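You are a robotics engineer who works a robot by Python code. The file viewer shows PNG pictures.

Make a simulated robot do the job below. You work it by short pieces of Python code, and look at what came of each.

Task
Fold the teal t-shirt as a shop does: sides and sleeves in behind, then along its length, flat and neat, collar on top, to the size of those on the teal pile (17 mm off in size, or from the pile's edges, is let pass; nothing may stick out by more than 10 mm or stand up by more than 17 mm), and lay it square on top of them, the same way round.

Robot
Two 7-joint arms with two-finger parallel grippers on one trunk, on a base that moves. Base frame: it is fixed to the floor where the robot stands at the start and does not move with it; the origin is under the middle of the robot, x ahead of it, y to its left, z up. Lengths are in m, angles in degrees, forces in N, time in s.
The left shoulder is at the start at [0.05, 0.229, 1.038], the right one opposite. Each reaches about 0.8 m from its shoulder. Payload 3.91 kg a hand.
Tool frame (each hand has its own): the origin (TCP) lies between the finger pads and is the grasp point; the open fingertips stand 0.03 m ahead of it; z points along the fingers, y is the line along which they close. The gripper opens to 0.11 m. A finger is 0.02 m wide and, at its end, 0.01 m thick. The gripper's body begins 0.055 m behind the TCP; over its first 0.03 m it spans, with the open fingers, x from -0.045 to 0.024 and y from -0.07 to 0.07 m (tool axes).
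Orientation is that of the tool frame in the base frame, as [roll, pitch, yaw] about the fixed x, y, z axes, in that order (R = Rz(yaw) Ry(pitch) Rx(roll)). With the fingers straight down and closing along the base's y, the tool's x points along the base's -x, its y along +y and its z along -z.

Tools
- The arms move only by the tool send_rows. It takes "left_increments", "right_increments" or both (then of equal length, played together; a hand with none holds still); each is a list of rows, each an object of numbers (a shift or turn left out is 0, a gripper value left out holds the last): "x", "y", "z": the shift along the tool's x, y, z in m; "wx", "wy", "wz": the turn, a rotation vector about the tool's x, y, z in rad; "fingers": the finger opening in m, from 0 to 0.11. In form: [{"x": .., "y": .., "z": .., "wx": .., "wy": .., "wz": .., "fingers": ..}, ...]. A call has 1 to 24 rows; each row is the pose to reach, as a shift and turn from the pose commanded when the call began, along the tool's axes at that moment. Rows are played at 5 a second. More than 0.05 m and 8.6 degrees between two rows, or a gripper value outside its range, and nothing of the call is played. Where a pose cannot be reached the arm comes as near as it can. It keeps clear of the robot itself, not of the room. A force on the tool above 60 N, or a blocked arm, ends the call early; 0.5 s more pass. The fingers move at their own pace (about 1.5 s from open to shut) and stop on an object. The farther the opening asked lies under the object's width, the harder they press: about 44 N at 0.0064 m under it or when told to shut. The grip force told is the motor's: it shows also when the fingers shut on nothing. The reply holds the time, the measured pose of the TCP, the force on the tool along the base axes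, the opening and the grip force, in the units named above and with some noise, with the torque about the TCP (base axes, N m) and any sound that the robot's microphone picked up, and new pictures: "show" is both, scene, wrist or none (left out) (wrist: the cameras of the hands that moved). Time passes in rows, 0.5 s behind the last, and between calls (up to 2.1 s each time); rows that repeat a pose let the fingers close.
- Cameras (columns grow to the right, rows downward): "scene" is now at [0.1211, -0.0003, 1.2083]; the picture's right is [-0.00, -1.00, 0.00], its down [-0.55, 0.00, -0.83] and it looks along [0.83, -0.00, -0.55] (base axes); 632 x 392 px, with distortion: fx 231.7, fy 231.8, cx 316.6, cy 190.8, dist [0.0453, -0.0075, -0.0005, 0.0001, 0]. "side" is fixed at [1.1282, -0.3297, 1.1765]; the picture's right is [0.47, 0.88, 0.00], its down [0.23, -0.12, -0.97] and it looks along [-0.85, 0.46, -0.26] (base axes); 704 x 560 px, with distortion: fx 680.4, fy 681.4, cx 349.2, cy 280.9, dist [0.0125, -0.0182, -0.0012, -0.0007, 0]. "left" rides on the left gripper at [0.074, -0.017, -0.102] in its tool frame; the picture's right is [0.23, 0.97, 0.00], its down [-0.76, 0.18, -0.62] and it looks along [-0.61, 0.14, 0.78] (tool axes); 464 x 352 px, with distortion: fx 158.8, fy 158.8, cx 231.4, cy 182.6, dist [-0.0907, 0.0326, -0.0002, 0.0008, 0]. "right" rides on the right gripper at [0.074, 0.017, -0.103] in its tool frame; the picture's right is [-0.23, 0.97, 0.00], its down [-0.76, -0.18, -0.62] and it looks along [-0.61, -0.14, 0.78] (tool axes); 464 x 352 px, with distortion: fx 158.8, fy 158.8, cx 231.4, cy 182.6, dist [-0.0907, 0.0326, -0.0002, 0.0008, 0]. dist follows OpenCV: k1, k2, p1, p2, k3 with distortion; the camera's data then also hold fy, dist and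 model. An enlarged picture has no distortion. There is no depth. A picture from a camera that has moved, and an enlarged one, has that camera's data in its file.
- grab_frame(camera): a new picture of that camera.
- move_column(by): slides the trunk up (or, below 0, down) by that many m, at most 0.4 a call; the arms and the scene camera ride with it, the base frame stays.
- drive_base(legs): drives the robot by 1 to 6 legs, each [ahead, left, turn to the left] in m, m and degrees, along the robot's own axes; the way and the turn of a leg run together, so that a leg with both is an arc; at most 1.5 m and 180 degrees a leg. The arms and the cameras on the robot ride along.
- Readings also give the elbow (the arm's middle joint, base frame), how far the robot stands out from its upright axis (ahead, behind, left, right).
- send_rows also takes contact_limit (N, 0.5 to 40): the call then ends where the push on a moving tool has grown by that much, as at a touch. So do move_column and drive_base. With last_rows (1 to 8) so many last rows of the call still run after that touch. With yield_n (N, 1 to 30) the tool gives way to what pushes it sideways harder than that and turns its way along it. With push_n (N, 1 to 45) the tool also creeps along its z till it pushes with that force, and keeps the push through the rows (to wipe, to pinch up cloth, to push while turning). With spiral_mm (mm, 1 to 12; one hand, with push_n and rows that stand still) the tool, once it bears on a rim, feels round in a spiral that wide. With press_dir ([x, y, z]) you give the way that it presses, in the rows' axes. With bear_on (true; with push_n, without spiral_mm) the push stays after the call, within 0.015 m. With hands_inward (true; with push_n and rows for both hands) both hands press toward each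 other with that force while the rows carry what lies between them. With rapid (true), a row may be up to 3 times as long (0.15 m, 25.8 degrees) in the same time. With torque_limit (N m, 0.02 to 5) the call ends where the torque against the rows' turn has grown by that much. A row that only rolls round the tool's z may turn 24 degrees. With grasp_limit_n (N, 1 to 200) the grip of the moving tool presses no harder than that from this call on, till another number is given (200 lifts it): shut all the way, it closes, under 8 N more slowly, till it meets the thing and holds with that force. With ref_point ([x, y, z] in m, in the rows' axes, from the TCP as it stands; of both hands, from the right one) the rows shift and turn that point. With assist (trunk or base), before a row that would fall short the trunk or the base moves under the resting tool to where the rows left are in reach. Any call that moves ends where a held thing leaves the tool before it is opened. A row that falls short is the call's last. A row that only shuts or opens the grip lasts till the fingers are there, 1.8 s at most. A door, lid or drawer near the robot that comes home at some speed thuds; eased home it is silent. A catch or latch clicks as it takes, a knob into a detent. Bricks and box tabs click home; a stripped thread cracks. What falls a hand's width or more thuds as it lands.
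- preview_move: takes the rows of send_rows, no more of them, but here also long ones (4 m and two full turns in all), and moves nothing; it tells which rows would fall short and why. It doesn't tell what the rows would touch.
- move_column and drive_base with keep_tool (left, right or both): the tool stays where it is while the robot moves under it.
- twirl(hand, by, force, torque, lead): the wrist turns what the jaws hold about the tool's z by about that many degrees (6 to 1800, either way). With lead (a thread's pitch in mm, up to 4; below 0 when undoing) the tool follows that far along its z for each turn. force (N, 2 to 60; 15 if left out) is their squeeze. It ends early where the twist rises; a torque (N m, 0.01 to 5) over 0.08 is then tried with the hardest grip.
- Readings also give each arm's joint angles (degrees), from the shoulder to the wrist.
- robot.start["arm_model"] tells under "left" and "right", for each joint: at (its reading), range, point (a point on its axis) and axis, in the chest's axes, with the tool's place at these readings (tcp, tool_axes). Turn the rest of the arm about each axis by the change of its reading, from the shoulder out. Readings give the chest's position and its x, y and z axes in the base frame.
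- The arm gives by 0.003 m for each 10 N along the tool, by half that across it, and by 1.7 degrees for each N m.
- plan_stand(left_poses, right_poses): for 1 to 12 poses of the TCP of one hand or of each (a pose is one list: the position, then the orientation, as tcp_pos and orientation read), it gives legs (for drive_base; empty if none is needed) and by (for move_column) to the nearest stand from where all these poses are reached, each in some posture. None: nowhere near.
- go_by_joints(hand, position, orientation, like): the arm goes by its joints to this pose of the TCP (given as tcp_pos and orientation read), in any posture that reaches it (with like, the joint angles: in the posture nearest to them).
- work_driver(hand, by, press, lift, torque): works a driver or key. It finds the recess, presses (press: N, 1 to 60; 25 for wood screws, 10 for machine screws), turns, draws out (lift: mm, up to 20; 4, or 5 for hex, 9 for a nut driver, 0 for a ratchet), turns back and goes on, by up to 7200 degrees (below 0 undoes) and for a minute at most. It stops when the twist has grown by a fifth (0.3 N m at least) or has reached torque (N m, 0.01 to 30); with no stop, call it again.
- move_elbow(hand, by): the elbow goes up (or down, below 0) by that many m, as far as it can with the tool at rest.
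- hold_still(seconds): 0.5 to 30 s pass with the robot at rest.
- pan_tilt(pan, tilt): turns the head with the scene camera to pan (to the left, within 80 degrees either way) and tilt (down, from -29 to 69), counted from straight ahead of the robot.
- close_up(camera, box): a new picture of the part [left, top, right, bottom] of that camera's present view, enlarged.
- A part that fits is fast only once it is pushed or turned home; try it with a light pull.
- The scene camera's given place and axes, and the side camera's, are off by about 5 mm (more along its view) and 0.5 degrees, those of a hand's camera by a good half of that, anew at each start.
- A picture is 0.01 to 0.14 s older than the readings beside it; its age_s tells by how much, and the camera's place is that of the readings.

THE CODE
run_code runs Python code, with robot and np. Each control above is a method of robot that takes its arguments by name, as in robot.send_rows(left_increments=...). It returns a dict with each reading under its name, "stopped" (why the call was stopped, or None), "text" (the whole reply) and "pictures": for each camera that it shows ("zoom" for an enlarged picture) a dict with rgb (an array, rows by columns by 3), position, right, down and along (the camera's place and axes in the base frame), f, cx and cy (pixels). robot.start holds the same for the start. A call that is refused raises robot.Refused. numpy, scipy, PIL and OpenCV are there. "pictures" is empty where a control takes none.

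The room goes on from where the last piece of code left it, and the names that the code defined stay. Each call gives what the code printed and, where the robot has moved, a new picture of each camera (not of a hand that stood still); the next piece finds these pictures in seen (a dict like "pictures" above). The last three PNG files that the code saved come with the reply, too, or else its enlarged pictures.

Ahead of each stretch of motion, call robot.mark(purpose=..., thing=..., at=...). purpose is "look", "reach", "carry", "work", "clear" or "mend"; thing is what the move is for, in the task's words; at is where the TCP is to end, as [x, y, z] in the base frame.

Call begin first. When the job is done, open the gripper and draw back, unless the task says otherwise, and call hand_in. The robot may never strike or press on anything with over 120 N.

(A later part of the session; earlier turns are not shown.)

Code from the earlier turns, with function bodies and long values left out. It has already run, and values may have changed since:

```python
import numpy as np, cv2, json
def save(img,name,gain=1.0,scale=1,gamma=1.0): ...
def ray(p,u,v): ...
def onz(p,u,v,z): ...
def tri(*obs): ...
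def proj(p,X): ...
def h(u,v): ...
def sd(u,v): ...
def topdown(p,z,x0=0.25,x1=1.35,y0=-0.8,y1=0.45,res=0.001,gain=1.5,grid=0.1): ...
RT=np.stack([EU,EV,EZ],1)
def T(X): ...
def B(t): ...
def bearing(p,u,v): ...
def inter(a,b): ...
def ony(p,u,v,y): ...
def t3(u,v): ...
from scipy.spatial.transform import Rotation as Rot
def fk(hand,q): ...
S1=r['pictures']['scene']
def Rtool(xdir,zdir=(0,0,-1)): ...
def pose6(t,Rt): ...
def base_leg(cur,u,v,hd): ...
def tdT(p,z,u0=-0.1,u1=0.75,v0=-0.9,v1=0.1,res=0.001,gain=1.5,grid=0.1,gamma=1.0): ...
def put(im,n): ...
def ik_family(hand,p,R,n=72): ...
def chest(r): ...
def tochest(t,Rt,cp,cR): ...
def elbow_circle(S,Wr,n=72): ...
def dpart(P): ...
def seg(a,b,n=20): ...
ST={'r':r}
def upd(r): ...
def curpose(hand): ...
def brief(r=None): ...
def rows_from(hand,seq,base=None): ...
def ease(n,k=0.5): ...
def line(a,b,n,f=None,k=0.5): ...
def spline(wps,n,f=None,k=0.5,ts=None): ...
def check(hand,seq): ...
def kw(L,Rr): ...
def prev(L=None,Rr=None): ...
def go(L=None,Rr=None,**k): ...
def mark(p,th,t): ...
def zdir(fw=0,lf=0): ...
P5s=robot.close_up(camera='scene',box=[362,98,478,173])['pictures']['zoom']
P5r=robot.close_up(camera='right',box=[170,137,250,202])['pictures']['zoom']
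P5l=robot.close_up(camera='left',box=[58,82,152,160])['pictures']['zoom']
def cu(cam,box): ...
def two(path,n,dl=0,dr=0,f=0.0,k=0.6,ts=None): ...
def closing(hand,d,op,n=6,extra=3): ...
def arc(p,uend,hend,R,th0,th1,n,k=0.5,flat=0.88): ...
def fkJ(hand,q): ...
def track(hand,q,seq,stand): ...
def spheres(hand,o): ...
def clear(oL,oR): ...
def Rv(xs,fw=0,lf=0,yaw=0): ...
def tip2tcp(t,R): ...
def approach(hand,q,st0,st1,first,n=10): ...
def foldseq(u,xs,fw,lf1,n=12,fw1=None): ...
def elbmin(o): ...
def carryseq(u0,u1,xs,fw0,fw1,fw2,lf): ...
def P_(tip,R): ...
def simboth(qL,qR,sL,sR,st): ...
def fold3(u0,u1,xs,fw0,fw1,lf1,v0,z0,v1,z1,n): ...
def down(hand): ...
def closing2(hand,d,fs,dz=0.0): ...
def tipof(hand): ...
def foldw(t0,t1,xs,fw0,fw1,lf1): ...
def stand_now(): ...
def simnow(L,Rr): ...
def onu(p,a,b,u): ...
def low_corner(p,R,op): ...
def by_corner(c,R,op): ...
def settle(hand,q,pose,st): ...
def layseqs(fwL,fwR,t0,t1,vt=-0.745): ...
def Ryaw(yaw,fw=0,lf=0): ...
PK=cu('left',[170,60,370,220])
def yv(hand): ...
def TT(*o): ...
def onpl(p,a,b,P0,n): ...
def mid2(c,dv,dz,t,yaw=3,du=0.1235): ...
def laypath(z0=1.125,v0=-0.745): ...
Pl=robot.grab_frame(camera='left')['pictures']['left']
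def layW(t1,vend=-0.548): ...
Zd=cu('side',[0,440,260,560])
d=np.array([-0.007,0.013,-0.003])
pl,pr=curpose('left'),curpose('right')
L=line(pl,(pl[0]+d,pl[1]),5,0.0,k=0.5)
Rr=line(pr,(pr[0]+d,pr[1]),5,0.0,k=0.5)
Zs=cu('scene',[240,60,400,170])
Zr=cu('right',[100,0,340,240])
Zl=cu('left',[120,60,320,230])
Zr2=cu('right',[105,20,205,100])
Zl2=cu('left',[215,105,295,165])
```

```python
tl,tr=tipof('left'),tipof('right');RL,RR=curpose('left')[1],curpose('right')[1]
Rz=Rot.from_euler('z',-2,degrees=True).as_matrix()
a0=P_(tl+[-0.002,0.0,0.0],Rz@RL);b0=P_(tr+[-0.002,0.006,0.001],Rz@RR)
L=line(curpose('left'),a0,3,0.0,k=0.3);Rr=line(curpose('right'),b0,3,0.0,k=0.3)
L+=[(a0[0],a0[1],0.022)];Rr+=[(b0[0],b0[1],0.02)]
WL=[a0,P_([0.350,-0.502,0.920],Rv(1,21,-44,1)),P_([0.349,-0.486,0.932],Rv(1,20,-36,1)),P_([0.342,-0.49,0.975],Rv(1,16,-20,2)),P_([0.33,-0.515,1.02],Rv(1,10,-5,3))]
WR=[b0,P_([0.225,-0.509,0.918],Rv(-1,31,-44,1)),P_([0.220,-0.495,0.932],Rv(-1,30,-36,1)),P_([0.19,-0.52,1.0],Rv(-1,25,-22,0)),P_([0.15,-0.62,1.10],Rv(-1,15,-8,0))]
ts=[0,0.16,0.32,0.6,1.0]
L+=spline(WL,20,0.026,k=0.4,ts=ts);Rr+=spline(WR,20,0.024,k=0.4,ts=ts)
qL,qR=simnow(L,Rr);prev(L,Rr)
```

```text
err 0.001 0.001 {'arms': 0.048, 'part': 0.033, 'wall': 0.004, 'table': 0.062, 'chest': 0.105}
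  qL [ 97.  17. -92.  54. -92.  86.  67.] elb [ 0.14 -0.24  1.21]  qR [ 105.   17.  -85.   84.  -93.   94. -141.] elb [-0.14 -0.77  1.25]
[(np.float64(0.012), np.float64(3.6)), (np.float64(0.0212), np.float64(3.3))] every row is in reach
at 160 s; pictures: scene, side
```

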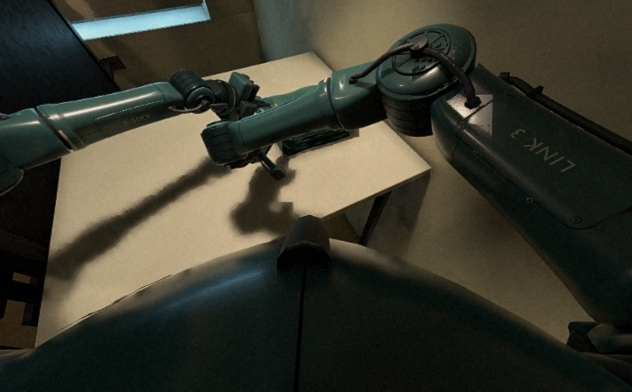

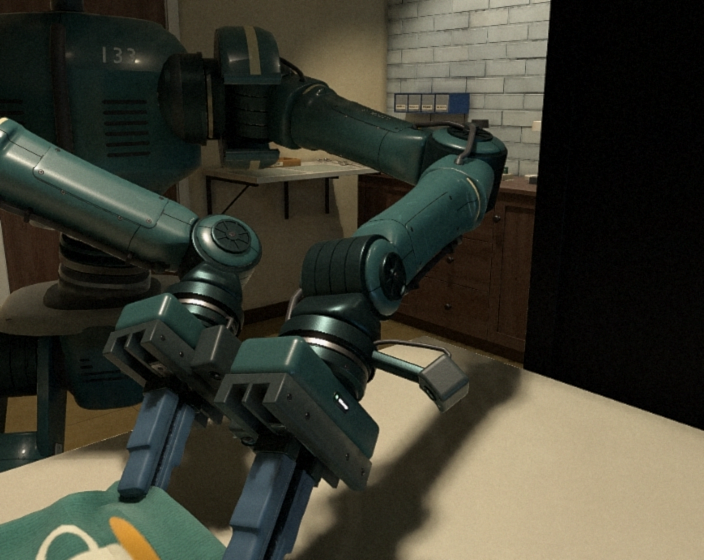

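```python
L0,R0=L[:4],Rr[:4]
for end,mid in [(P_([0.19,-0.62,1.10],Rv(-1,22,-35,0)),P_([0.205,-0.53,1.01],Rv(-1,26,-35,0))),
                (P_([0.17,-0.64,1.10],Rv(-1,20,-42,0)),P_([0.20,-0.535,1.01],Rv(-1,26,-38,0))),
                (P_([0.15,-0.60,1.10],Rv(-1,15,-35,0)),P_([0.19,-0.53,1.01],Rv(-1,24,-35,0))),
                (P_([0.14,-0.56,1.10],Rv(-1,15,-25,0)),P_([0.19,-0.51,1.01],Rv(-1,24,-30,0)))]:
    WR2=WR[:3]+[mid,end]
    R2=R0+spline(WR2,20,0.024,k=0.4,ts=ts)
    qL,qR=simnow(L,R2)
    for xs in (1,-1):
        Rw=Rtool([0,xs,0],) 
        Rw=Rot.from_euler('z',3,degrees=True).as_matrix()@Rw
        L2=line(L[-1][:2],P_([0.292,-0.555,0.91],Rw),12)
        print('   cam v',xs,end=' ');_=simboth(qL,qR,L2,[R2[-1]]*12,stand_now())
```

```text
err 0.001 0.001 {'arms': 0.048, 'part': 0.033, 'wall': 0.064, 'table': 0.062, 'chest': 0.105}
  qL [ 97.  17. -92.  54. -92.  86.  67.] elb [ 0.14 -0.24  1.21]  qR [ 110.    5.  -98.   82. -109.   96. -140.] elb [-0.11 -0.71  1.28]
   cam v 1 err 0.001 0.0 {'arms': 0.03, 'part': 0.181, 'wall': 0.064, 'table': 0.099, 'chest': 0.157}
  qL [ 86.   3. -92.  33. -90.  86. 151.] elb [ 0.12 -0.31  1.15]  qR [ 110.    5.  -98.   82. -109.   96. -140.] elb [-0.11 -0.71  1.28]
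   cam v -1 err 0.0 0.0 {'arms': 0.03, 'part': 0.179, 'wall': 0.064, 'table': 0.099, 'chest': 0.157}
  qL [ 87.   3. -93.  33. -89.  85. -29.] elb [ 0.12 -0.31  1.15]  qR [ 110.    5.  -98.   82. -109.   96. -140.] elb [-0.11 -0.71  1.28]
err 0.001 0.001 {'arms': 0.048, 'part': 0.033, 'wall': 0.06, 'table': 0.062, 'chest': 0.105}
  qL [ 97.  17. -92.  54. -92.  86.  67.] elb [ 0.14 -0.24  1.21]  qR [ 111.    6. -102.   86. -111.  100. -139.] elb [-0.11 -0.72  1.28]
   cam v 1 err 0.001 0.0 {'arms': 0.05, 'part': 0.181, 'wall': 0.06, 'table': 0.099, 'chest': 0.157}
  qL [ 86.   3. -92.  33. -90.  86. 151.] elb [ 0.12 -0.31  1.15]  qR [ 111.    6. -102.   86. -111.  100. -139.] elb [-0.11 -0.72  1.28]
   cam v -1 err 0.0 0.0 {'arms': 0.05, 'part': 0.179, 'wall': 0.06, 'table': 0.099, 'chest': 0.157}
  qL [ 87.   3. -93.  33. -89.  85. -29.] elb [ 0.12 -0.31  1.15]  qR [ 111.    6. -102.   86. -111.  100. -139.] elb [-0.11 -0.72  1.28]
err 0.001 0.001 {'arms': 0.048, 'part': 0.033, 'wall': 0.072, 'table': 0.062, 'chest': 0.105}
  qL [ 97.  17. -92.  54. -92.  86.  67.] elb [ 0.14 -0.24  1.21]  qR [ 110.    3.  -96.   84. -103.  104. -136.] elb [-0.1  -0.7   1.28]
   cam v 1 err 0.001 0.0 {'arms': 0.038, 'part': 0.181, 'wall': 0.072, 'table': 0.099, 'chest': 0.154}
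  qL [ 86.   3. -92.  33. -90.  86. 151.] elb [ 0.12 -0.31  1.15]  qR [ 110.    3.  -96.   84. -103.  104. -136.] elb [-0.1  -0.7   1.28]
   cam v -1 err 0.0 0.0 {'arms': 0.038, 'part': 0.179, 'wall': 0.072, 'table': 0.099, 'chest': 0.154}
  qL [ 87.   3. -93.  33. -89.  85. -29.] elb [ 0.12 -0.31  1.15]  qR [ 110.    3.  -96.   84. -103.  104. -136.] elb [-0.1  -0.7   1.28]
err 0.001 0.001 {'arms': 0.048, 'part': 0.033, 'wall': 0.071, 'table': 0.062, 'chest': 0.105}
  qL [ 97.  17. -92.  54. -92.  86.  67.] elb [ 0.14 -0.24  1.21]  qR [ 108.    3.  -90.   85.  -99.  103. -132.] elb [-0.1  -0.71  1.27]
   cam v 1 err 0.001 0.0 {'arms': 0.034, 'part': 0.181, 'wall': 0.071, 'table': 0.099, 'chest': 0.154}
  qL [ 86.   3. -92.  33. -90.  86. 151.] elb [ 0.12 -0.31  1.15]  qR [ 108.    3.  -90.   85.  -99.  103. -132.] elb [-0.1  -0.71  1.27]
   cam v -1 err 0.0 0.0 {'arms': 0.034, 'part': 0.179, 'wall': 0.071, 'table': 0.099, 'chest': 0.154}
  qL [ 87.   3. -93.  33. -89.  85. -29.] elb [ 0.12 -0.31  1.15]  qR [ 108.    3.  -90.   85.  -99.  103. -132.] elb [-0.1  -0.71  1.27]
at 160 s; pictures: none, as the robot has not moved
```

```python
WR2=WR[:3]+[P_([0.20,-0.535,1.01],Rv(-1,26,-38,0)),P_([0.17,-0.64,1.10],Rv(-1,20,-42,0))]
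R2=R0+spline(WR2,20,0.024,k=0.4,ts=ts)
r=go(L[:3],R2[:3])
mark('clear','folded teal t-shirt',L[-1][0])
r=go(L[3:],R2[3:])
Zs=cu('scene',[240,60,400,170]);Zr=cu('right',[130,0,430,240]);Zl=cu('left',[130,40,400,240])
save(Zs['rgb'],'a.png',gain=2.0,scale=2);save(Zr['rgb'],'b.png',gain=1.6,scale=2);save(Zl['rgb'],'c.png',gain=1.3,scale=2)
```

```text
t 161.0 stopped None base [-0.312 -0.346] -26.8 chest z 1.1741 out [0.67, 0.3, 0.48, 0.3]
  left [ 0.3387 -0.4995  0.9359] z [ 0.37 -0.71 -0.6 ] x [0.93 0.29 0.23] F [-0.   0.3  1.3] gap 0.007 7.3 elb [ 0.137 -0.1    1.105] [73.2, 42.2, -87.0, 82.1, -109.9, 27.2, 83.7]
  right [ 0.2107 -0.507   0.9324] z [ 0.53 -0.65 -0.55] x [-0.85 -0.41 -0.34] F [-1.  -1.7 -1. ] gap 0.0039 44.2 elb [-0.056 -0.601  1.163] [89.6, -18.9, -117.9, 67.0, -131.8, 89.2, -125.7]
  > left joints allow a turn about the tool's z of: [340.0, -140.0]
  > right joints allow a turn about the tool's z of: [160.0, -50.0]
t 165.7 stopped None base [-0.312 -0.346] -26.8 chest z 1.1731 out [0.69, 0.3, 0.36, 0.3]
  left [ 0.3246 -0.5133  1.0495] z [ 0.18 -0.08 -0.98] x [0.98 0.07 0.17] F [0.4 0.7 0.5] gap 0.026 0.0 elb [ 0.142 -0.238  1.209] [97.0, 17.0, -91.0, 53.9, -92.3, 86.3, 67.4]
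  right [ 0.1596 -0.6214  1.1212] z [ 0.35 -0.63 -0.7 ] x [-0.94 -0.23 -0.26] F [-0.7 -1.  -0.6] gap 0.0239 0.0 elb [-0.115 -0.717  1.288] [112.5, 5.9, -102.6, 86.3, -109.5, 98.7, -139.0]
  > left joints allow a turn about the tool's z of: [240.0, -100.0]
  > right joints allow a turn about the tool's z of: [320.0, -30.0]
at 166 s; pictures: scene, right, left, side, a.png, b.png, c.png
```

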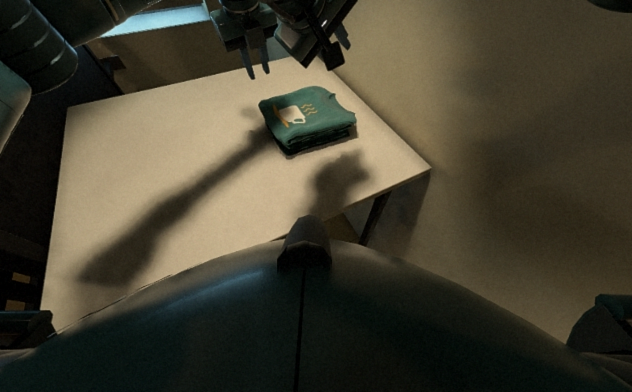

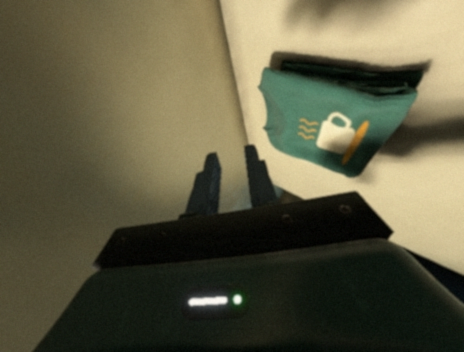

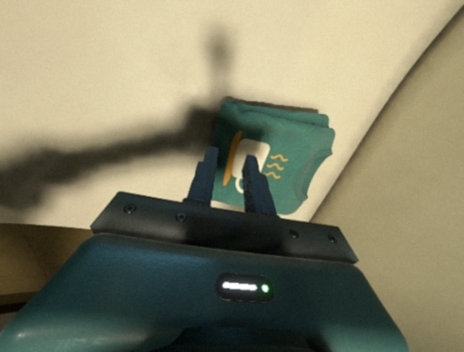

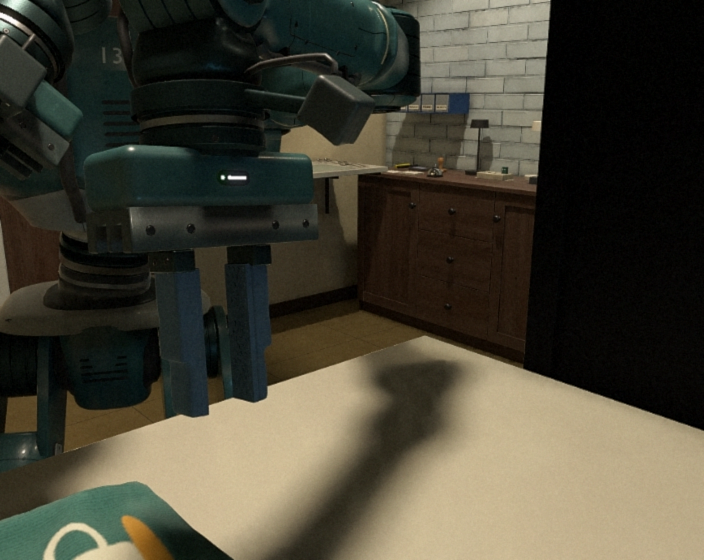

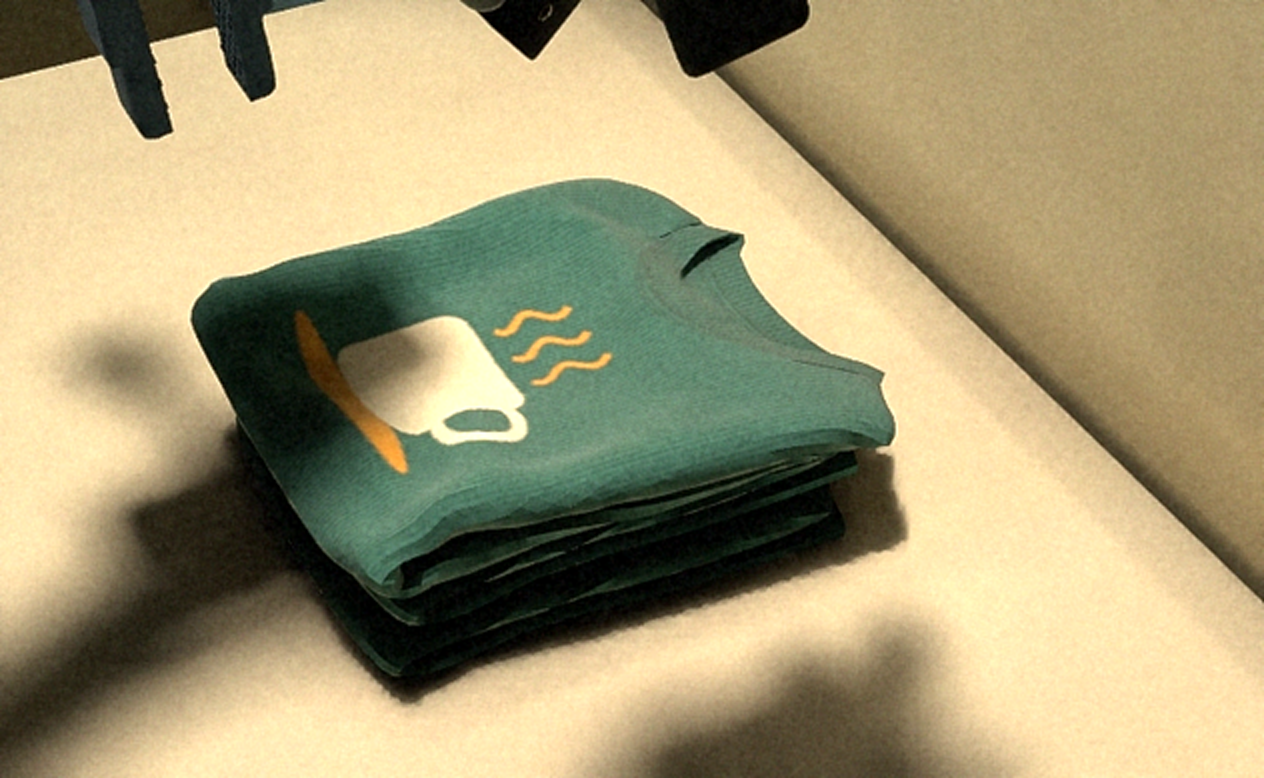

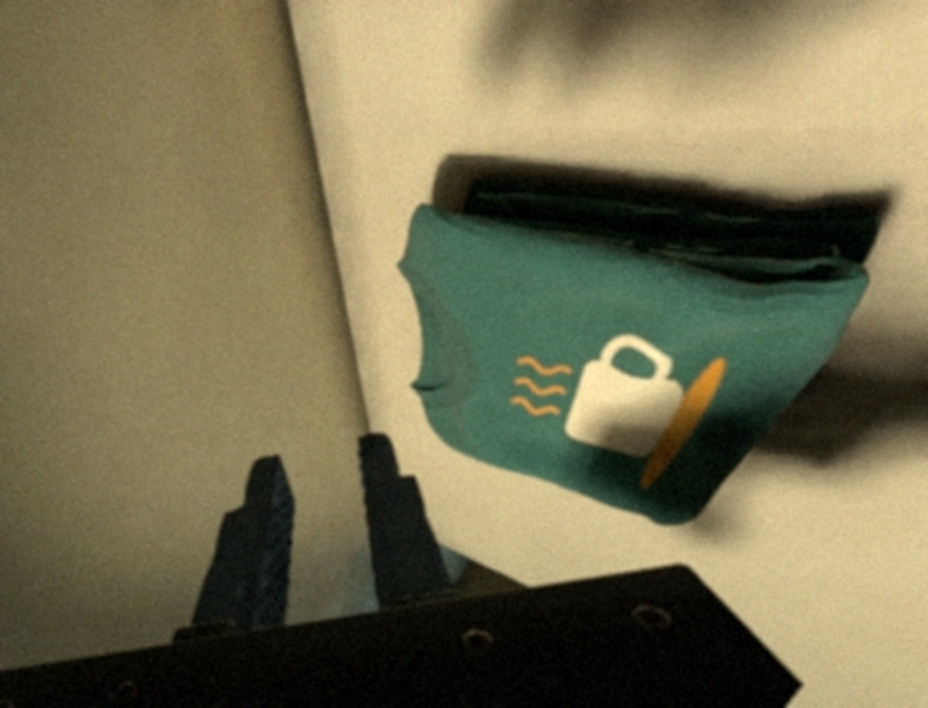

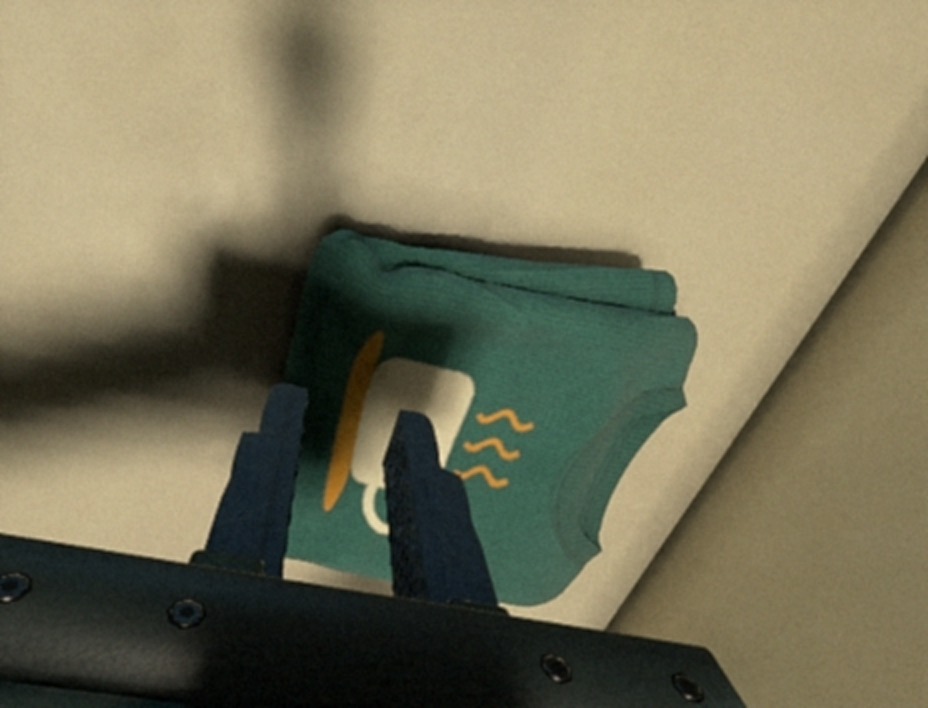

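```python
A1=dict(s=Zs,r=Zr,l=Zl)
def h2(*a): return [x/2 for x in a]
print('far tip',TT((Zs,*h2(743,236)),(Zr,*h2(412,386)),(Zl,*h2(686,405))))
print('near tip',TT((Zs,*h2(884,373)),(Zr,*h2(398,264)),(Zl,*h2(601,550))))
print('saucer far',TT((Zs,*h2(300,311)),(Zr,*h2(644,488)),(Zl,*h2(381,331))))
print('saucer near',TT((Zs,*h2(405,473)),(Zr,*h2(722,358)),(Zl,*h2(327,511))))
print('near shoulder',TT((Zs,*h2(890,444)),(Zr,*h2(422,205))))
print('near fold',TT((Zs,*h2(386,592)),(Zr,*h2(867,272))))
print('far fold',TT((Zs,*h2(198,297)),(Zr,*h2(686,521)),(Zl,*h2(330,234))))
print('steam mid end',TT((Zs,*h2(591,333)),(Zr,*h2(516,383)),(Zl,*h2(519,454))))
ims=[tdT(Zl,0.905,0.16,0.46,-0.80,-0.47,0.0005,1.4,0.05),tdT(Zs,0.91,0.16,0.46,-0.80,-0.47,0.0005,2,0.05)]
put(np.hstack(ims),'a.png')
put(tdT(Zr,0.91,0.16,0.46,-0.80,-0.47,0.0005,1.8,0.05),'b.png')
Zl2=cu('left',[205,85,345,165]);save(Zl2['rgb'],'c.png',gain=1.6,scale=2)
```

```text
far tip (array([ 0.3432, -0.7443,  0.8905]), array([0.0029, 0.0031, 0.0005]))
near tip (array([ 0.2341, -0.7478,  0.8918]), array([0.0025, 0.0021, 0.0012]))
saucer far (array([ 0.3407, -0.5436,  0.9171]), array([0.004 , 0.0033, 0.002 ]))
saucer near (array([ 0.2382, -0.5451,  0.9144]), array([0.0035, 0.0034, 0.0024]))
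near shoulder (array([ 0.1863, -0.7183,  0.9054]), array([0.0003, 0.0003]))
near fold (array([ 0.1922, -0.5196,  0.9105]), array([0.0019, 0.0019]))
far fold (array([ 0.3721, -0.5108,  0.9103]), array([0.0075, 0.0074, 0.0028]))
steam mid end (array([ 0.2937, -0.6462,  0.9053]), array([0.0027, 0.002 , 0.0013]))
at 166 s; pictures: a.png, b.png, c.png
```

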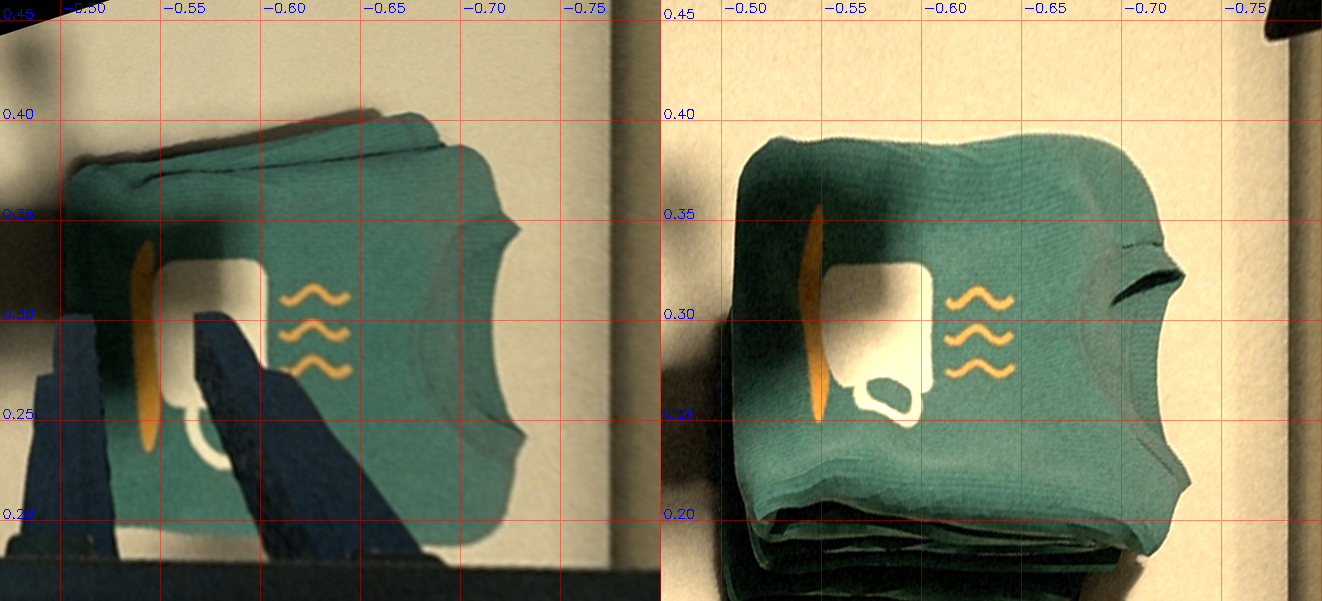

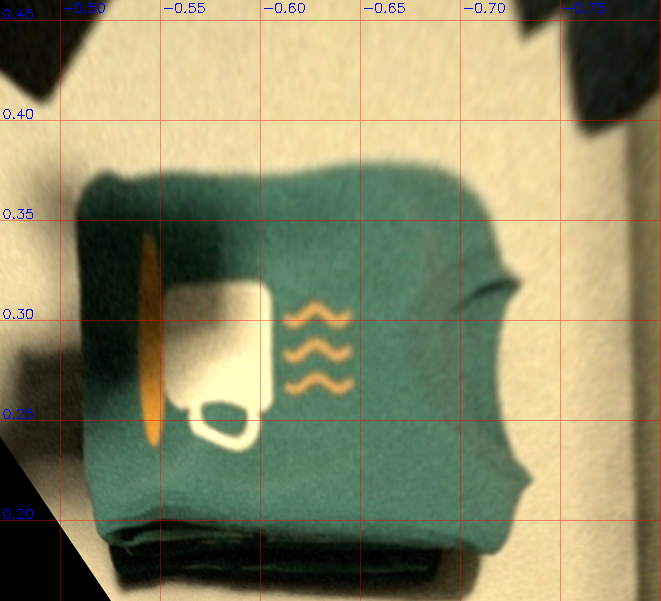

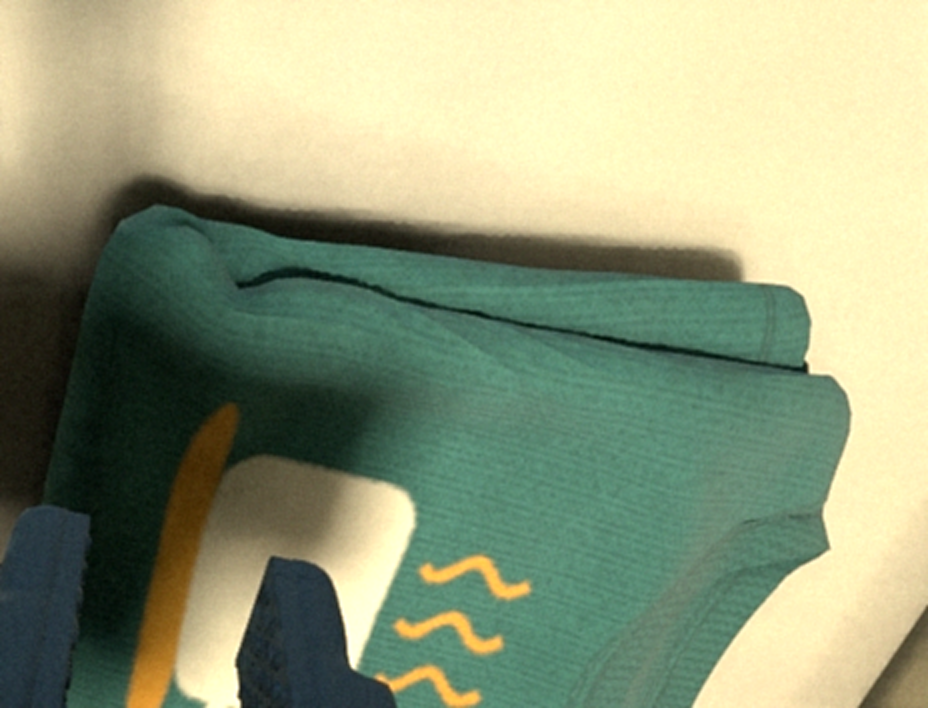

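```python
def campose(pic,hand,tip,R):
    # re-pose a hand picture dict for another tool pose
    p0,R0=curpose(hand);d=dict(pic)
    pos=T(pic['position']);M=R@R0.T;tcp=np.array(tip)-R[:,2]*0.03
    d['position']=B(tcp+M@(pos-p0))
    for k in('right','down','along'): d[k]=RT@(M@(np.array(pic[k])@RT))
    return d
Pn=robot.grab_frame(camera='left')['pictures']['left']
old=campose(Pn,'left',[0.3159,-0.2471,0.8643],Rv(1,21,5,4))
for nm,(a,b) in dict(farsh=(67,170),fartip=(68,240),neartip=(92,420),nearsh=(122,505),farmid=(300,218),farfold=(490,265)).items():
    print(nm,[T(onz(old,a/2,b/2,z)).round(4) for z in (0.858,0.868)])
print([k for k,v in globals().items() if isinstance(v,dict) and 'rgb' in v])
for k in ('P5s','P5l','P5r','Pl','Ps'): print(k,T(globals()[k]['position']).round(3),globals()[k]['rgb'].shape)
print(T(Zl['position']),T(Zr['position']),T(Zs['position']))
put(np.hstack([tdT(P5l,0.885,0.16,0.46,-0.80,-0.47,0.0005,1.4,0.05),tdT(P5r,0.885,0.16,0.46,-0.80,-0.47,0.0005,1.6,0.05)]),'a.png')
put(np.hstack([tdT(P5s,0.885,0.16,0.46,-0.80,-0.47,0.0005,1.8,0.05),tdT(Pl,0.885,0.16,0.46,-0.80,-0.47,0.0005,1.4,0.05)]),'b.png')
```

```text
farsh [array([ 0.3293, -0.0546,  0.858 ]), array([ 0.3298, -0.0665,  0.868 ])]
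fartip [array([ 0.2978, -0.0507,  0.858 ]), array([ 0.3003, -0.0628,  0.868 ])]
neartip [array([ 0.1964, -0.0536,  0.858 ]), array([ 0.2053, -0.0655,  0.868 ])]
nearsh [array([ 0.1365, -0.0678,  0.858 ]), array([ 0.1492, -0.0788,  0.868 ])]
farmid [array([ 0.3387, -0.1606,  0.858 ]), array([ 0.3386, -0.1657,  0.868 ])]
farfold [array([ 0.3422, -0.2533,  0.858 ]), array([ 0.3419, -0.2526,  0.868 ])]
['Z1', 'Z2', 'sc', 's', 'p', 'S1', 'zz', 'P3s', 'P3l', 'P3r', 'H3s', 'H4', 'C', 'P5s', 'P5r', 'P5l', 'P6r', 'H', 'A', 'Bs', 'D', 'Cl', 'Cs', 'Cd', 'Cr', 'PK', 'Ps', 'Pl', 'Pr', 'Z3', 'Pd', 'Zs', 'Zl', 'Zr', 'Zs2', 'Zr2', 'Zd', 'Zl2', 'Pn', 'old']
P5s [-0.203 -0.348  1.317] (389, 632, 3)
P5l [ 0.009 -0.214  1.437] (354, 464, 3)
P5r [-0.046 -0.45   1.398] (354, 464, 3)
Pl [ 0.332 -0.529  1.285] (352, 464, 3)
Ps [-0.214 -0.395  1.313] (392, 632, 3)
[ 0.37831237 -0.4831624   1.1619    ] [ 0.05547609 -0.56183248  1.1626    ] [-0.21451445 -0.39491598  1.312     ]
at 166 s; pictures: a.png, b.png
```

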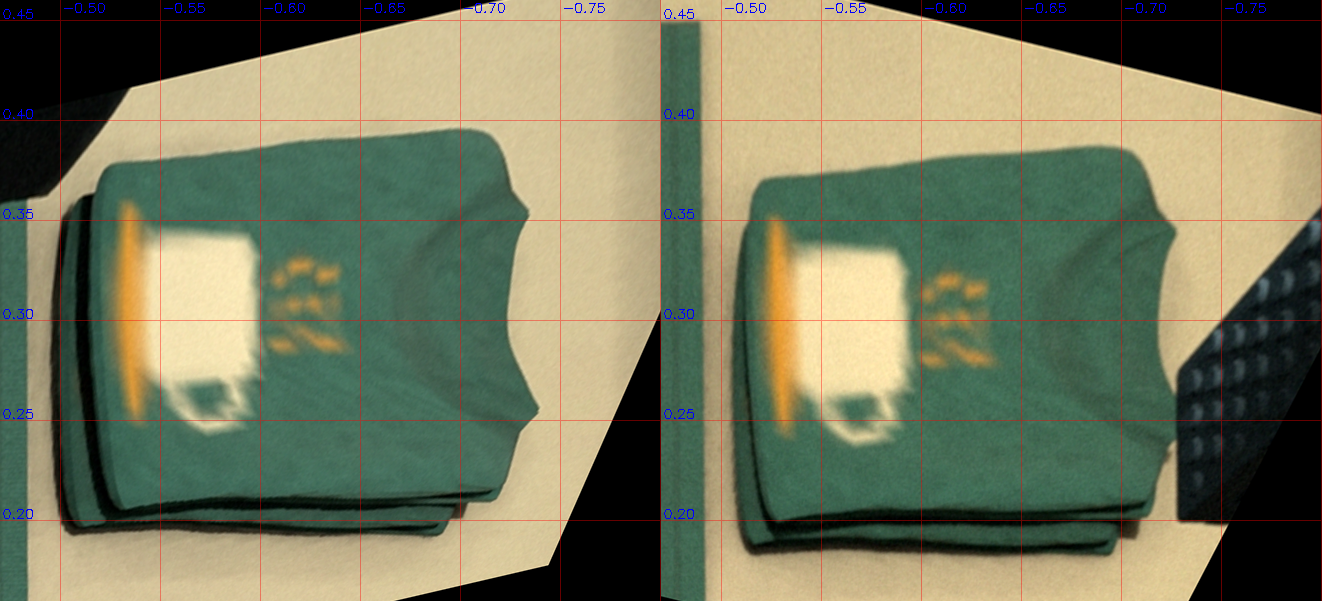

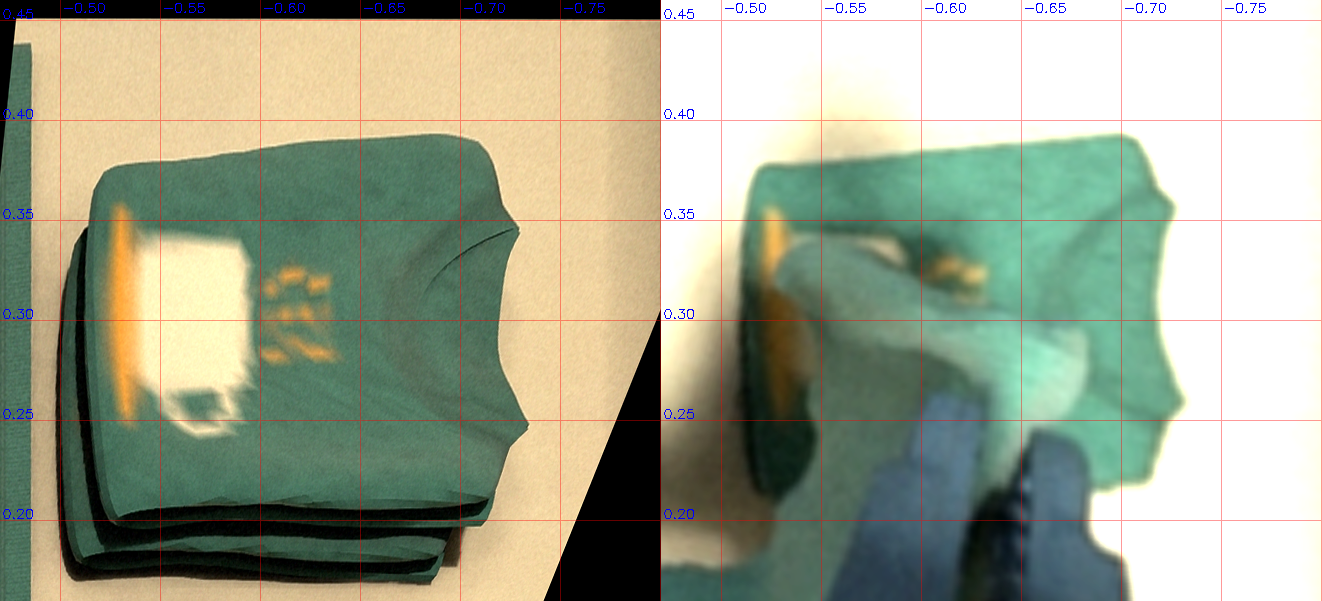

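```python
for k in ['sc','S1','P3s','P3l','P3r','H3s','H4','C','P6r','H','A','Bs','D','Cl','Cs','Cd','Cr','PK']:
    p=globals()[k];print(k,T(p['position']).round(3),p['rgb'].shape,round(p['f']))
put(tdT(PK,0.865,0.08,0.42,-0.33,0.0,0.0005,1.8,0.05),'a.png')
put(tdT(robot.start['pictures']['scene'],0.853,-0.05,0.72,-0.85,0.02,0.001,1.8,0.1),'b.png')
put(tdT(S1,0.853,-0.05,0.72,-0.85,0.02,0.001,1.8,0.1),'c.png')
```

```text
sc [-0.29  -0.146  1.208] (392, 632, 3) 232
S1 [-0.308 -0.142  1.177] (392, 632, 3) 232
P3s [-0.215 -0.263  1.317] (389, 632, 3) 1212
P3l [-0.003 -0.128  1.437] (354, 464, 3) 653
P3r [-0.057 -0.365  1.398] (354, 464, 3) 844
H3s [-0.215 -0.263  1.317] (389, 632, 3) 637
H4 [-0.197 -0.286  1.317] (389, 632, 3) 633
C [ 0.218 -0.221  1.072] (354, 464, 3) 200
P6r [ 0.188 -0.406  1.122] (354, 464, 3) 530
H [-0.203 -0.35   1.313] (389, 632, 3) 1134
A [ 0.218 -0.405  1.093] (354, 464, 3) 346
Bs [-0.203 -0.348  1.316] (389, 632, 3) 985
D [ 0.621 -0.687  1.176] (563, 704, 3) 3200
Cl [ 0.05  -0.129  0.934] (354, 464, 3) 234
Cs [-0.209 -0.315  1.312] (389, 632, 3) 1137
Cd [ 0.621 -0.687  1.176] (563, 704, 3) 1368
Cr [ 0.307 -0.168  1.024] (354, 464, 3) 242
PK [ 0.257 -0.288  1.096] (354, 464, 3) 331
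at 166 s; pictures: a.png, b.png, c.png
```

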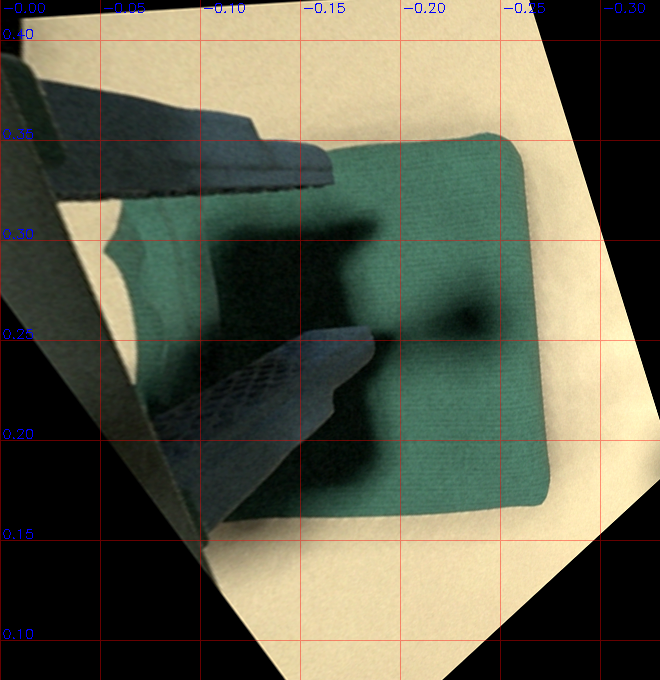

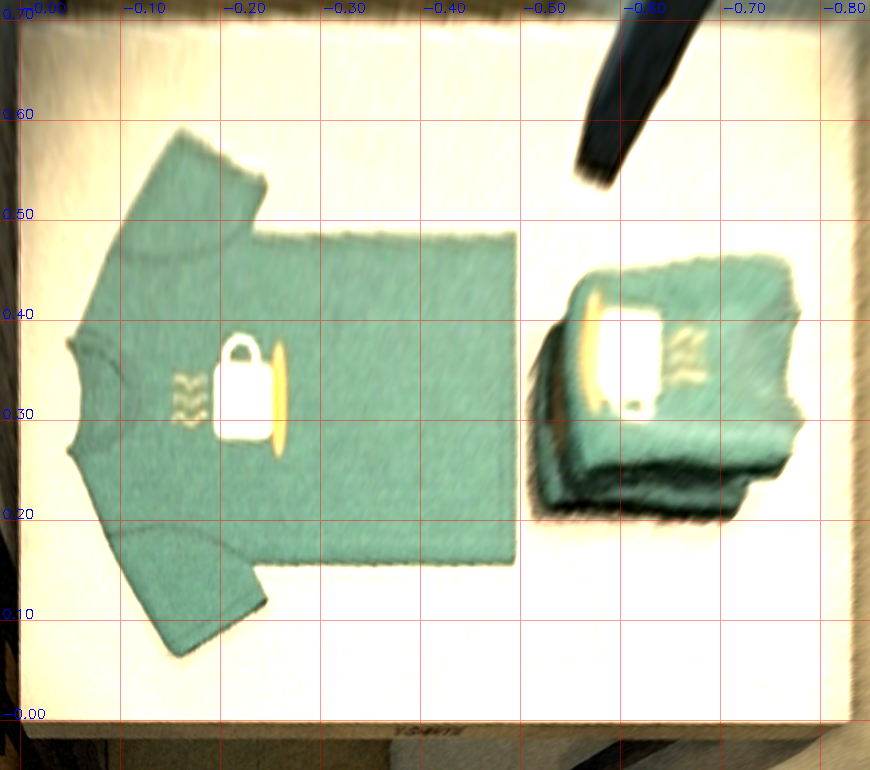

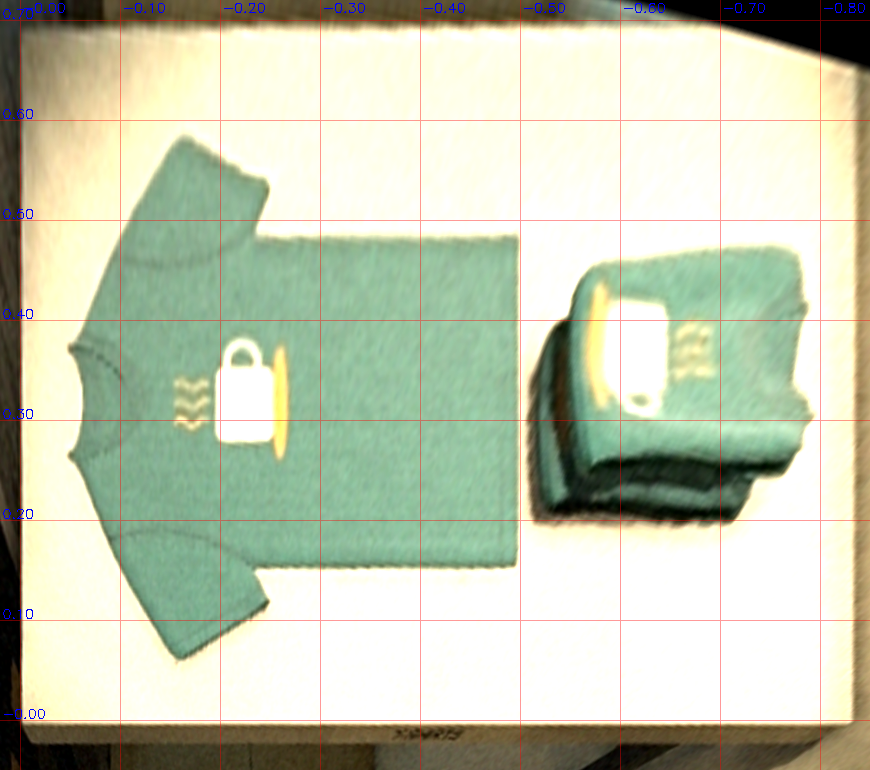

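```python
Rf=Rv(1,10,-50,6)
print('low corner offset',low_corner(np.zeros(3),Rf,0.0).round(4),Rf[:,2].round(3))
hov=by_corner([0.396,-0.678,0.925],Rf,0.0)
mid=by_corner([0.385,-0.63,0.975],Rv(1,10,-35,5),0.0)
L=spline([curpose('left'),mid,hov],12,0.0,k=0.7)
rest=[curpose('right')]*12
qL,qR=simnow(L,rest);prev(L)
S=[by_corner(c,Rf,0.0) for c in ([0.396,-0.678,0.89],[0.365,-0.678,0.89],[0.365,-0.678,0.94])]
_=simboth(qL,qR,S,rest[:3],stand_now())
```

```text
low corner offset [-0.0028 -0.0179 -0.0278] [ 0.252 -0.732 -0.633]
err 0.017 0.001 {'arms': 0.068, 'part': 0.183, 'wall': 0.061, 'table': 0.051, 'chest': 0.14}
  qL [ 80.  -4. -82.   8. -63.  42.  30.] elb [ 0.09 -0.34  1.12]  qR [ 112.    6. -103.   86. -110.   99. -139.] elb [-0.11 -0.72  1.29]
[(np.float64(0.0223), np.float64(5.3))] left hand would fall short: row 8, 9, 10, 11, 12 (row 8: the arm is stretched; short by 0.02 m and 5.0 degrees; no clear posture reaches the last pose from here; it does with the base 0.1 m ahead and 0.0 to the left; with assist the robot looks for a place from which the rows are in reach)
err 0.023 0.001 {'arms': 0.084, 'part': 0.242, 'wall': 0.061, 'table': 0.014, 'chest': 0.138}
  qL [ 80.   4. -84.  29. -73.  38.  48.] elb [ 0.12 -0.3   1.12]  qR [ 112.    6. -103.   86. -110.   99. -139.] elb [-0.11 -0.72  1.29]
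at 166 s; pictures: scene, side
```

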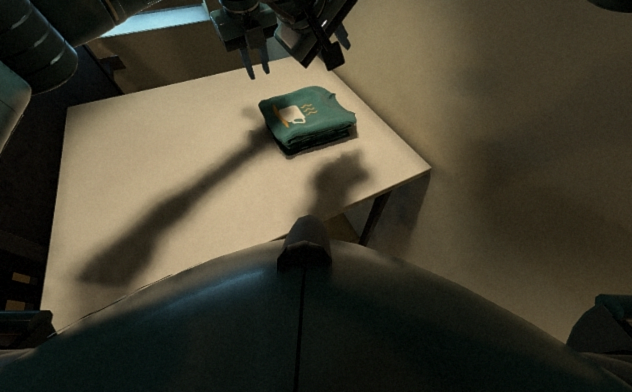

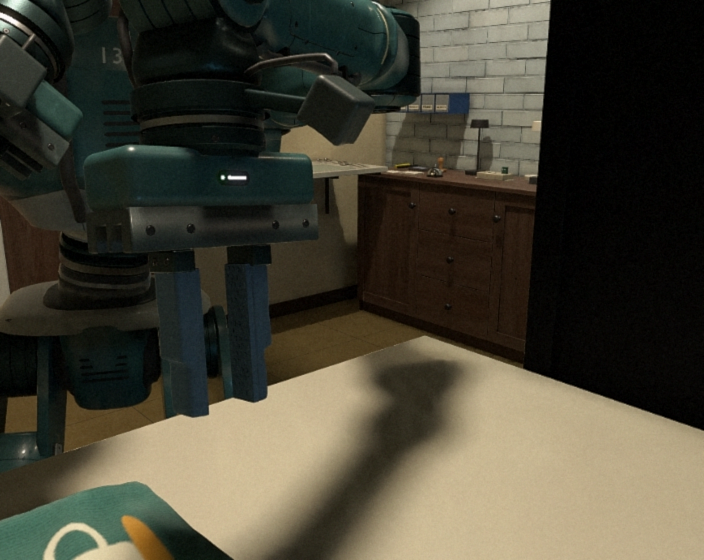

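```python
def Rlean(lean,dirn,roll):
    # fingers lean by `lean` toward heading dirn (deg, 0=+u, -90=right); roll: 0 = camera on the upper (leading) side
    R=Rtool([1,0,0])
    return Rot.from_euler('z',dirn,degrees=True).as_matrix()@Rot.from_euler('y',-lean,degrees=True).as_matrix()@R@Rot.from_euler('z',roll,degrees=True).as_matrix()
def bodylow(p,R):
    C=np.array([p+R@[x,y,z] for x in(-0.045,0.024) for y in(-0.07,0.07) for z in(-0.055,-0.085)]);return C[C[:,2].argmin()]
qL0,qR0=ST['r']['left_joint angles'],ST['r']['right_joint angles'];st=stand_now()
for fw,t in [(15,35),(20,30),(20,35),(25,25),(25,30),(25,35),(30,20),(30,30),(35,15),(40,10)]:
    R=Rv(1,fw,-t,0);p=by_corner([0.396,-0.678,0.89],R,0.0)
    o,e=track('left',qL0,line(curpose('left'),p,12),st)
    print(fw,t,e[-1].round(3),o[-1][0].round(0),bodylow(*p).round(3))
print()
for hd in (-27,-15,-5,5):
  for fw in (15,20,25,30,40):
    R=Rv(-1,fw,-5,5);p=by_corner([0.396,-0.678,0.89],R,0.0)
    o,e=track('right',qR0,line(curpose('right'),p,12),[(st[0],st[1],st[2]+(hd-st[2])*s,st[3]) for s in np.linspace(0,1,12)])
    print(hd,fw,e[-1].round(3),o[-1][0].round(0),o[-1][1][3].round(2),bodylow(*p).round(3))
```

```text
15 35 0.043 [ 80.  -2. -84.  18. -85.  47.  46.] [ 0.34  -0.587  0.915]
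20 30 0.039 [ 81.  -6. -86.  12. -91.  47.  48.] [ 0.334 -0.592  0.919]
20 35 0.032 [ 79.  -3. -84.  17. -91.  43.  50.] [ 0.334 -0.59   0.911]
25 25 0.04 [  80.   -7.  -83.   14. -104.   48.   55.] [ 0.328 -0.597  0.921]
25 30 0.029 [ 80.  -8. -87.  11. -95.  43.  52.] [ 0.328 -0.595  0.914]
25 35 0.02 [ 79.  -5. -88.  18. -95.  38.  57.] [ 0.328 -0.593  0.907]
30 20 0.044 [  82.   -9.  -98.   14. -100.   47.   62.] [ 0.323 -0.602  0.922]
30 30 0.022 [ 80. -10. -96.  10. -95.  39.  60.] [ 0.323 -0.598  0.909]
35 15 0.05 [  82.  -11. -104.   14. -104.   48.   67.] [ 0.319 -0.607  0.922]
40 10 0.058 [  79.  -12.  -88.   13. -129.   52.   70.] [ 0.315 -0.612  0.922]

-27 15 0.15 [  87.   -5. -100.   40.  -95.   67. -164.] [-0.07 -0.67  1.15] [ 0.355 -0.615  0.963]
-27 20 0.115 [  87.   -9. -109.   28.  -84.   59. -170.] [-0.07 -0.65  1.15] [ 0.348 -0.616  0.96 ]
-27 25 0.107 [  88.   -5. -109.   37.  -88.   53. -166.] [-0.07 -0.67  1.16] [ 0.342 -0.617  0.956]
-27 30 0.089 [  86.   -5. -108.   35.  -90.   48. -167.] [-0.07 -0.67  1.15] [ 0.336 -0.617  0.951]
-27 40 0.054 [  84.   -4. -106.   31.  -92.   37. -171.] [-0.08 -0.68  1.13] [ 0.325 -0.619  0.941]
-15 15 0.097 [  87.   10.  -99.   42.  -94.   67. -165.] [-0.03 -0.69  1.15] [ 0.355 -0.615  0.963]
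-15 20 0.07 [  87.    7. -104.   34.  -89.   61. -170.] [-0.02 -0.68  1.15] [ 0.348 -0.616  0.96 ]
-15 25 0.066 [  86.   14.  -98.   46.  -99.   57. -164.] [-0.04 -0.71  1.15] [ 0.342 -0.617  0.956]
-15 30 0.043 [  84.   13.  -96.   42. -100.   51. -167.] [-0.04 -0.71  1.14] [ 0.336 -0.617  0.951]
-15 40 0.009 [  83.   13. -102.   38.  -95.   37. -170.] [-0.04 -0.71  1.13] [ 0.325 -0.619  0.941]
-5 15 0.065 [  89.   26.  -99.   49.  -95.   68. -165.] [-0.   -0.72  1.16] [ 0.355 -0.615  0.963]
-5 20 0.039 [  86.   24.  -97.   44.  -96.   62. -168.] [ 0.   -0.71  1.15] [ 0.348 -0.616  0.96 ]
-5 25 0.021 [  84.   25.  -96.   44.  -97.   57. -168.] [ 0.   -0.72  1.14] [ 0.342 -0.617  0.956]
-5 30 0.001 [  86.   24. -103.   41.  -91.   48. -171.] [ 0.   -0.72  1.15] [ 0.336 -0.617  0.951]
-5 40 0.0 [  82.   33.  -98.   55. -108.   39. -159.] [-0.02 -0.75  1.13] [ 0.325 -0.619  0.941]
5 15 0.02 [  86.   36.  -98.   46.  -93.   67. -169.] [ 0.04 -0.72  1.15] [ 0.355 -0.615  0.963]
5 20 0.0 [  88.   36. -104.   44.  -88.   59. -171.] [ 0.04 -0.72  1.16] [ 0.348 -0.616  0.96 ]
5 25 0.0 [  85.   42.  -97.   53.  -98.   56. -166.] [ 0.02 -0.74  1.15] [ 0.342 -0.617  0.956]
5 30 0.0 [  85.   45.  -98.   60. -102.   50. -160.] [ 0.01 -0.76  1.15] [ 0.336 -0.617  0.951]
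5 40 0.0 [  85.   51. -102.   70. -113.   39. -148.] [-0.01 -0.78  1.15] [ 0.325 -0.619  0.941]
at 166 s; pictures: none, as the robot has not moved
```

```python
for bv,hd in [(-0.346,-40),(-0.346,-50),(-0.40,-35),(-0.40,-45),(-0.45,-27),(-0.45,-35),(-0.45,-45),(-0.50,-27),(-0.50,-35)]:
    sts=[(-0.31,st[1]+(bv-st[1])*s,st[2]+(hd-st[2])*s,st[3]) for s in np.linspace(0,1,12)]
    out=[]
    for fw,t in [(5,30),(10,30),(15,25),(20,20),(25,10)]:
        R=Rv(1,fw,-t,0);p=by_corner([0.400,-0.678,0.89],R,0.0)
        o,e=track('left',qL0,line(curpose('left'),p,12),sts)
        out.append('%d/%d e%.3f j4 %d'%(fw,t,e[-1],o[-1][0][3]))
    oR,eR=track('right',qR0,[curpose('right')]*12,sts)
    print(bv,hd,out,'| R keep',eR.max().round(3),oR[-1][0].round(0),oR[-1][1][3].round(2))
```

```text
-0.346 -40 ['5/30 e0.033 j4 17', '10/30 e0.017 j4 11', '15/25 e0.014 j4 13', '20/20 e0.015 j4 11', '25/10 e0.025 j4 9'] | R keep 0.0 [ 111.  -11. -100.   70. -111.   93. -148.] [-0.15 -0.67  1.28]
-0.346 -50 ['5/30 e0.000 j4 23', '10/30 e0.000 j4 37', '15/25 e0.000 j4 40', '20/20 e0.000 j4 42', '25/10 e0.000 j4 34'] | R keep 0.011 [ 105.  -22.  -91.   62. -120.   94. -156.] [-0.18 -0.65  1.25]
-0.4 -35 ['5/30 e0.021 j4 9', '10/30 e0.006 j4 8', '15/25 e0.001 j4 11', '20/20 e0.000 j4 19', '25/10 e0.007 j4 9'] | R keep 0.0 [ 112.  -12. -100.   73. -109.   98. -142.] [-0.12 -0.71  1.28]
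-0.4 -45 ['5/30 e0.001 j4 35', '10/30 e0.001 j4 45', '15/25 e0.001 j4 48', '20/20 e0.000 j4 50', '25/10 e0.000 j4 45'] | R keep 0.011 [ 106.  -22.  -91.   65. -118.   99. -150.] [-0.15 -0.69  1.25]
-0.45 -27 ['5/30 e0.028 j4 14', '10/30 e0.012 j4 14', '15/25 e0.005 j4 13', '20/20 e0.000 j4 14', '25/10 e0.007 j4 8'] | R keep 0.0 [ 112.  -10. -100.   77. -106.  104. -134.] [-0.09 -0.74  1.28]
-0.45 -35 ['5/30 e0.000 j4 21', '10/30 e0.000 j4 37', '15/25 e0.000 j4 42', '20/20 e0.000 j4 45', '25/10 e0.000 j4 40'] | R keep 0.0 [ 112.  -19.  -98.   69. -107.  100. -140.] [-0.11 -0.72  1.28]
-0.45 -45 ['5/30 e0.000 j4 49', '10/30 e0.000 j4 57', '15/25 e0.000 j4 60', '20/20 e0.000 j4 63', '25/10 e0.000 j4 60'] | R keep 0.046 [ 113.  -21.  -96.   72. -109.   97. -143.] [-0.16 -0.74  1.28]
-0.5 -27 ['5/30 e0.005 j4 13', '10/30 e0.000 j4 30', '15/25 e0.000 j4 37', '20/20 e0.000 j4 42', '25/10 e0.000 j4 39'] | R keep 0.0 [ 112.  -18.  -98.   71. -105.  106. -133.] [-0.08 -0.75  1.28]
-0.5 -35 ['5/30 e0.000 j4 41', '10/30 e0.001 j4 50', '15/25 e0.000 j4 55', '20/20 e0.000 j4 58', '25/10 e0.000 j4 56'] | R keep 0.03 [ 113.  -21.  -97.   71. -106.  102. -136.] [-0.11 -0.76  1.28]
at 166 s; pictures: none, as the robot has not moved
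```

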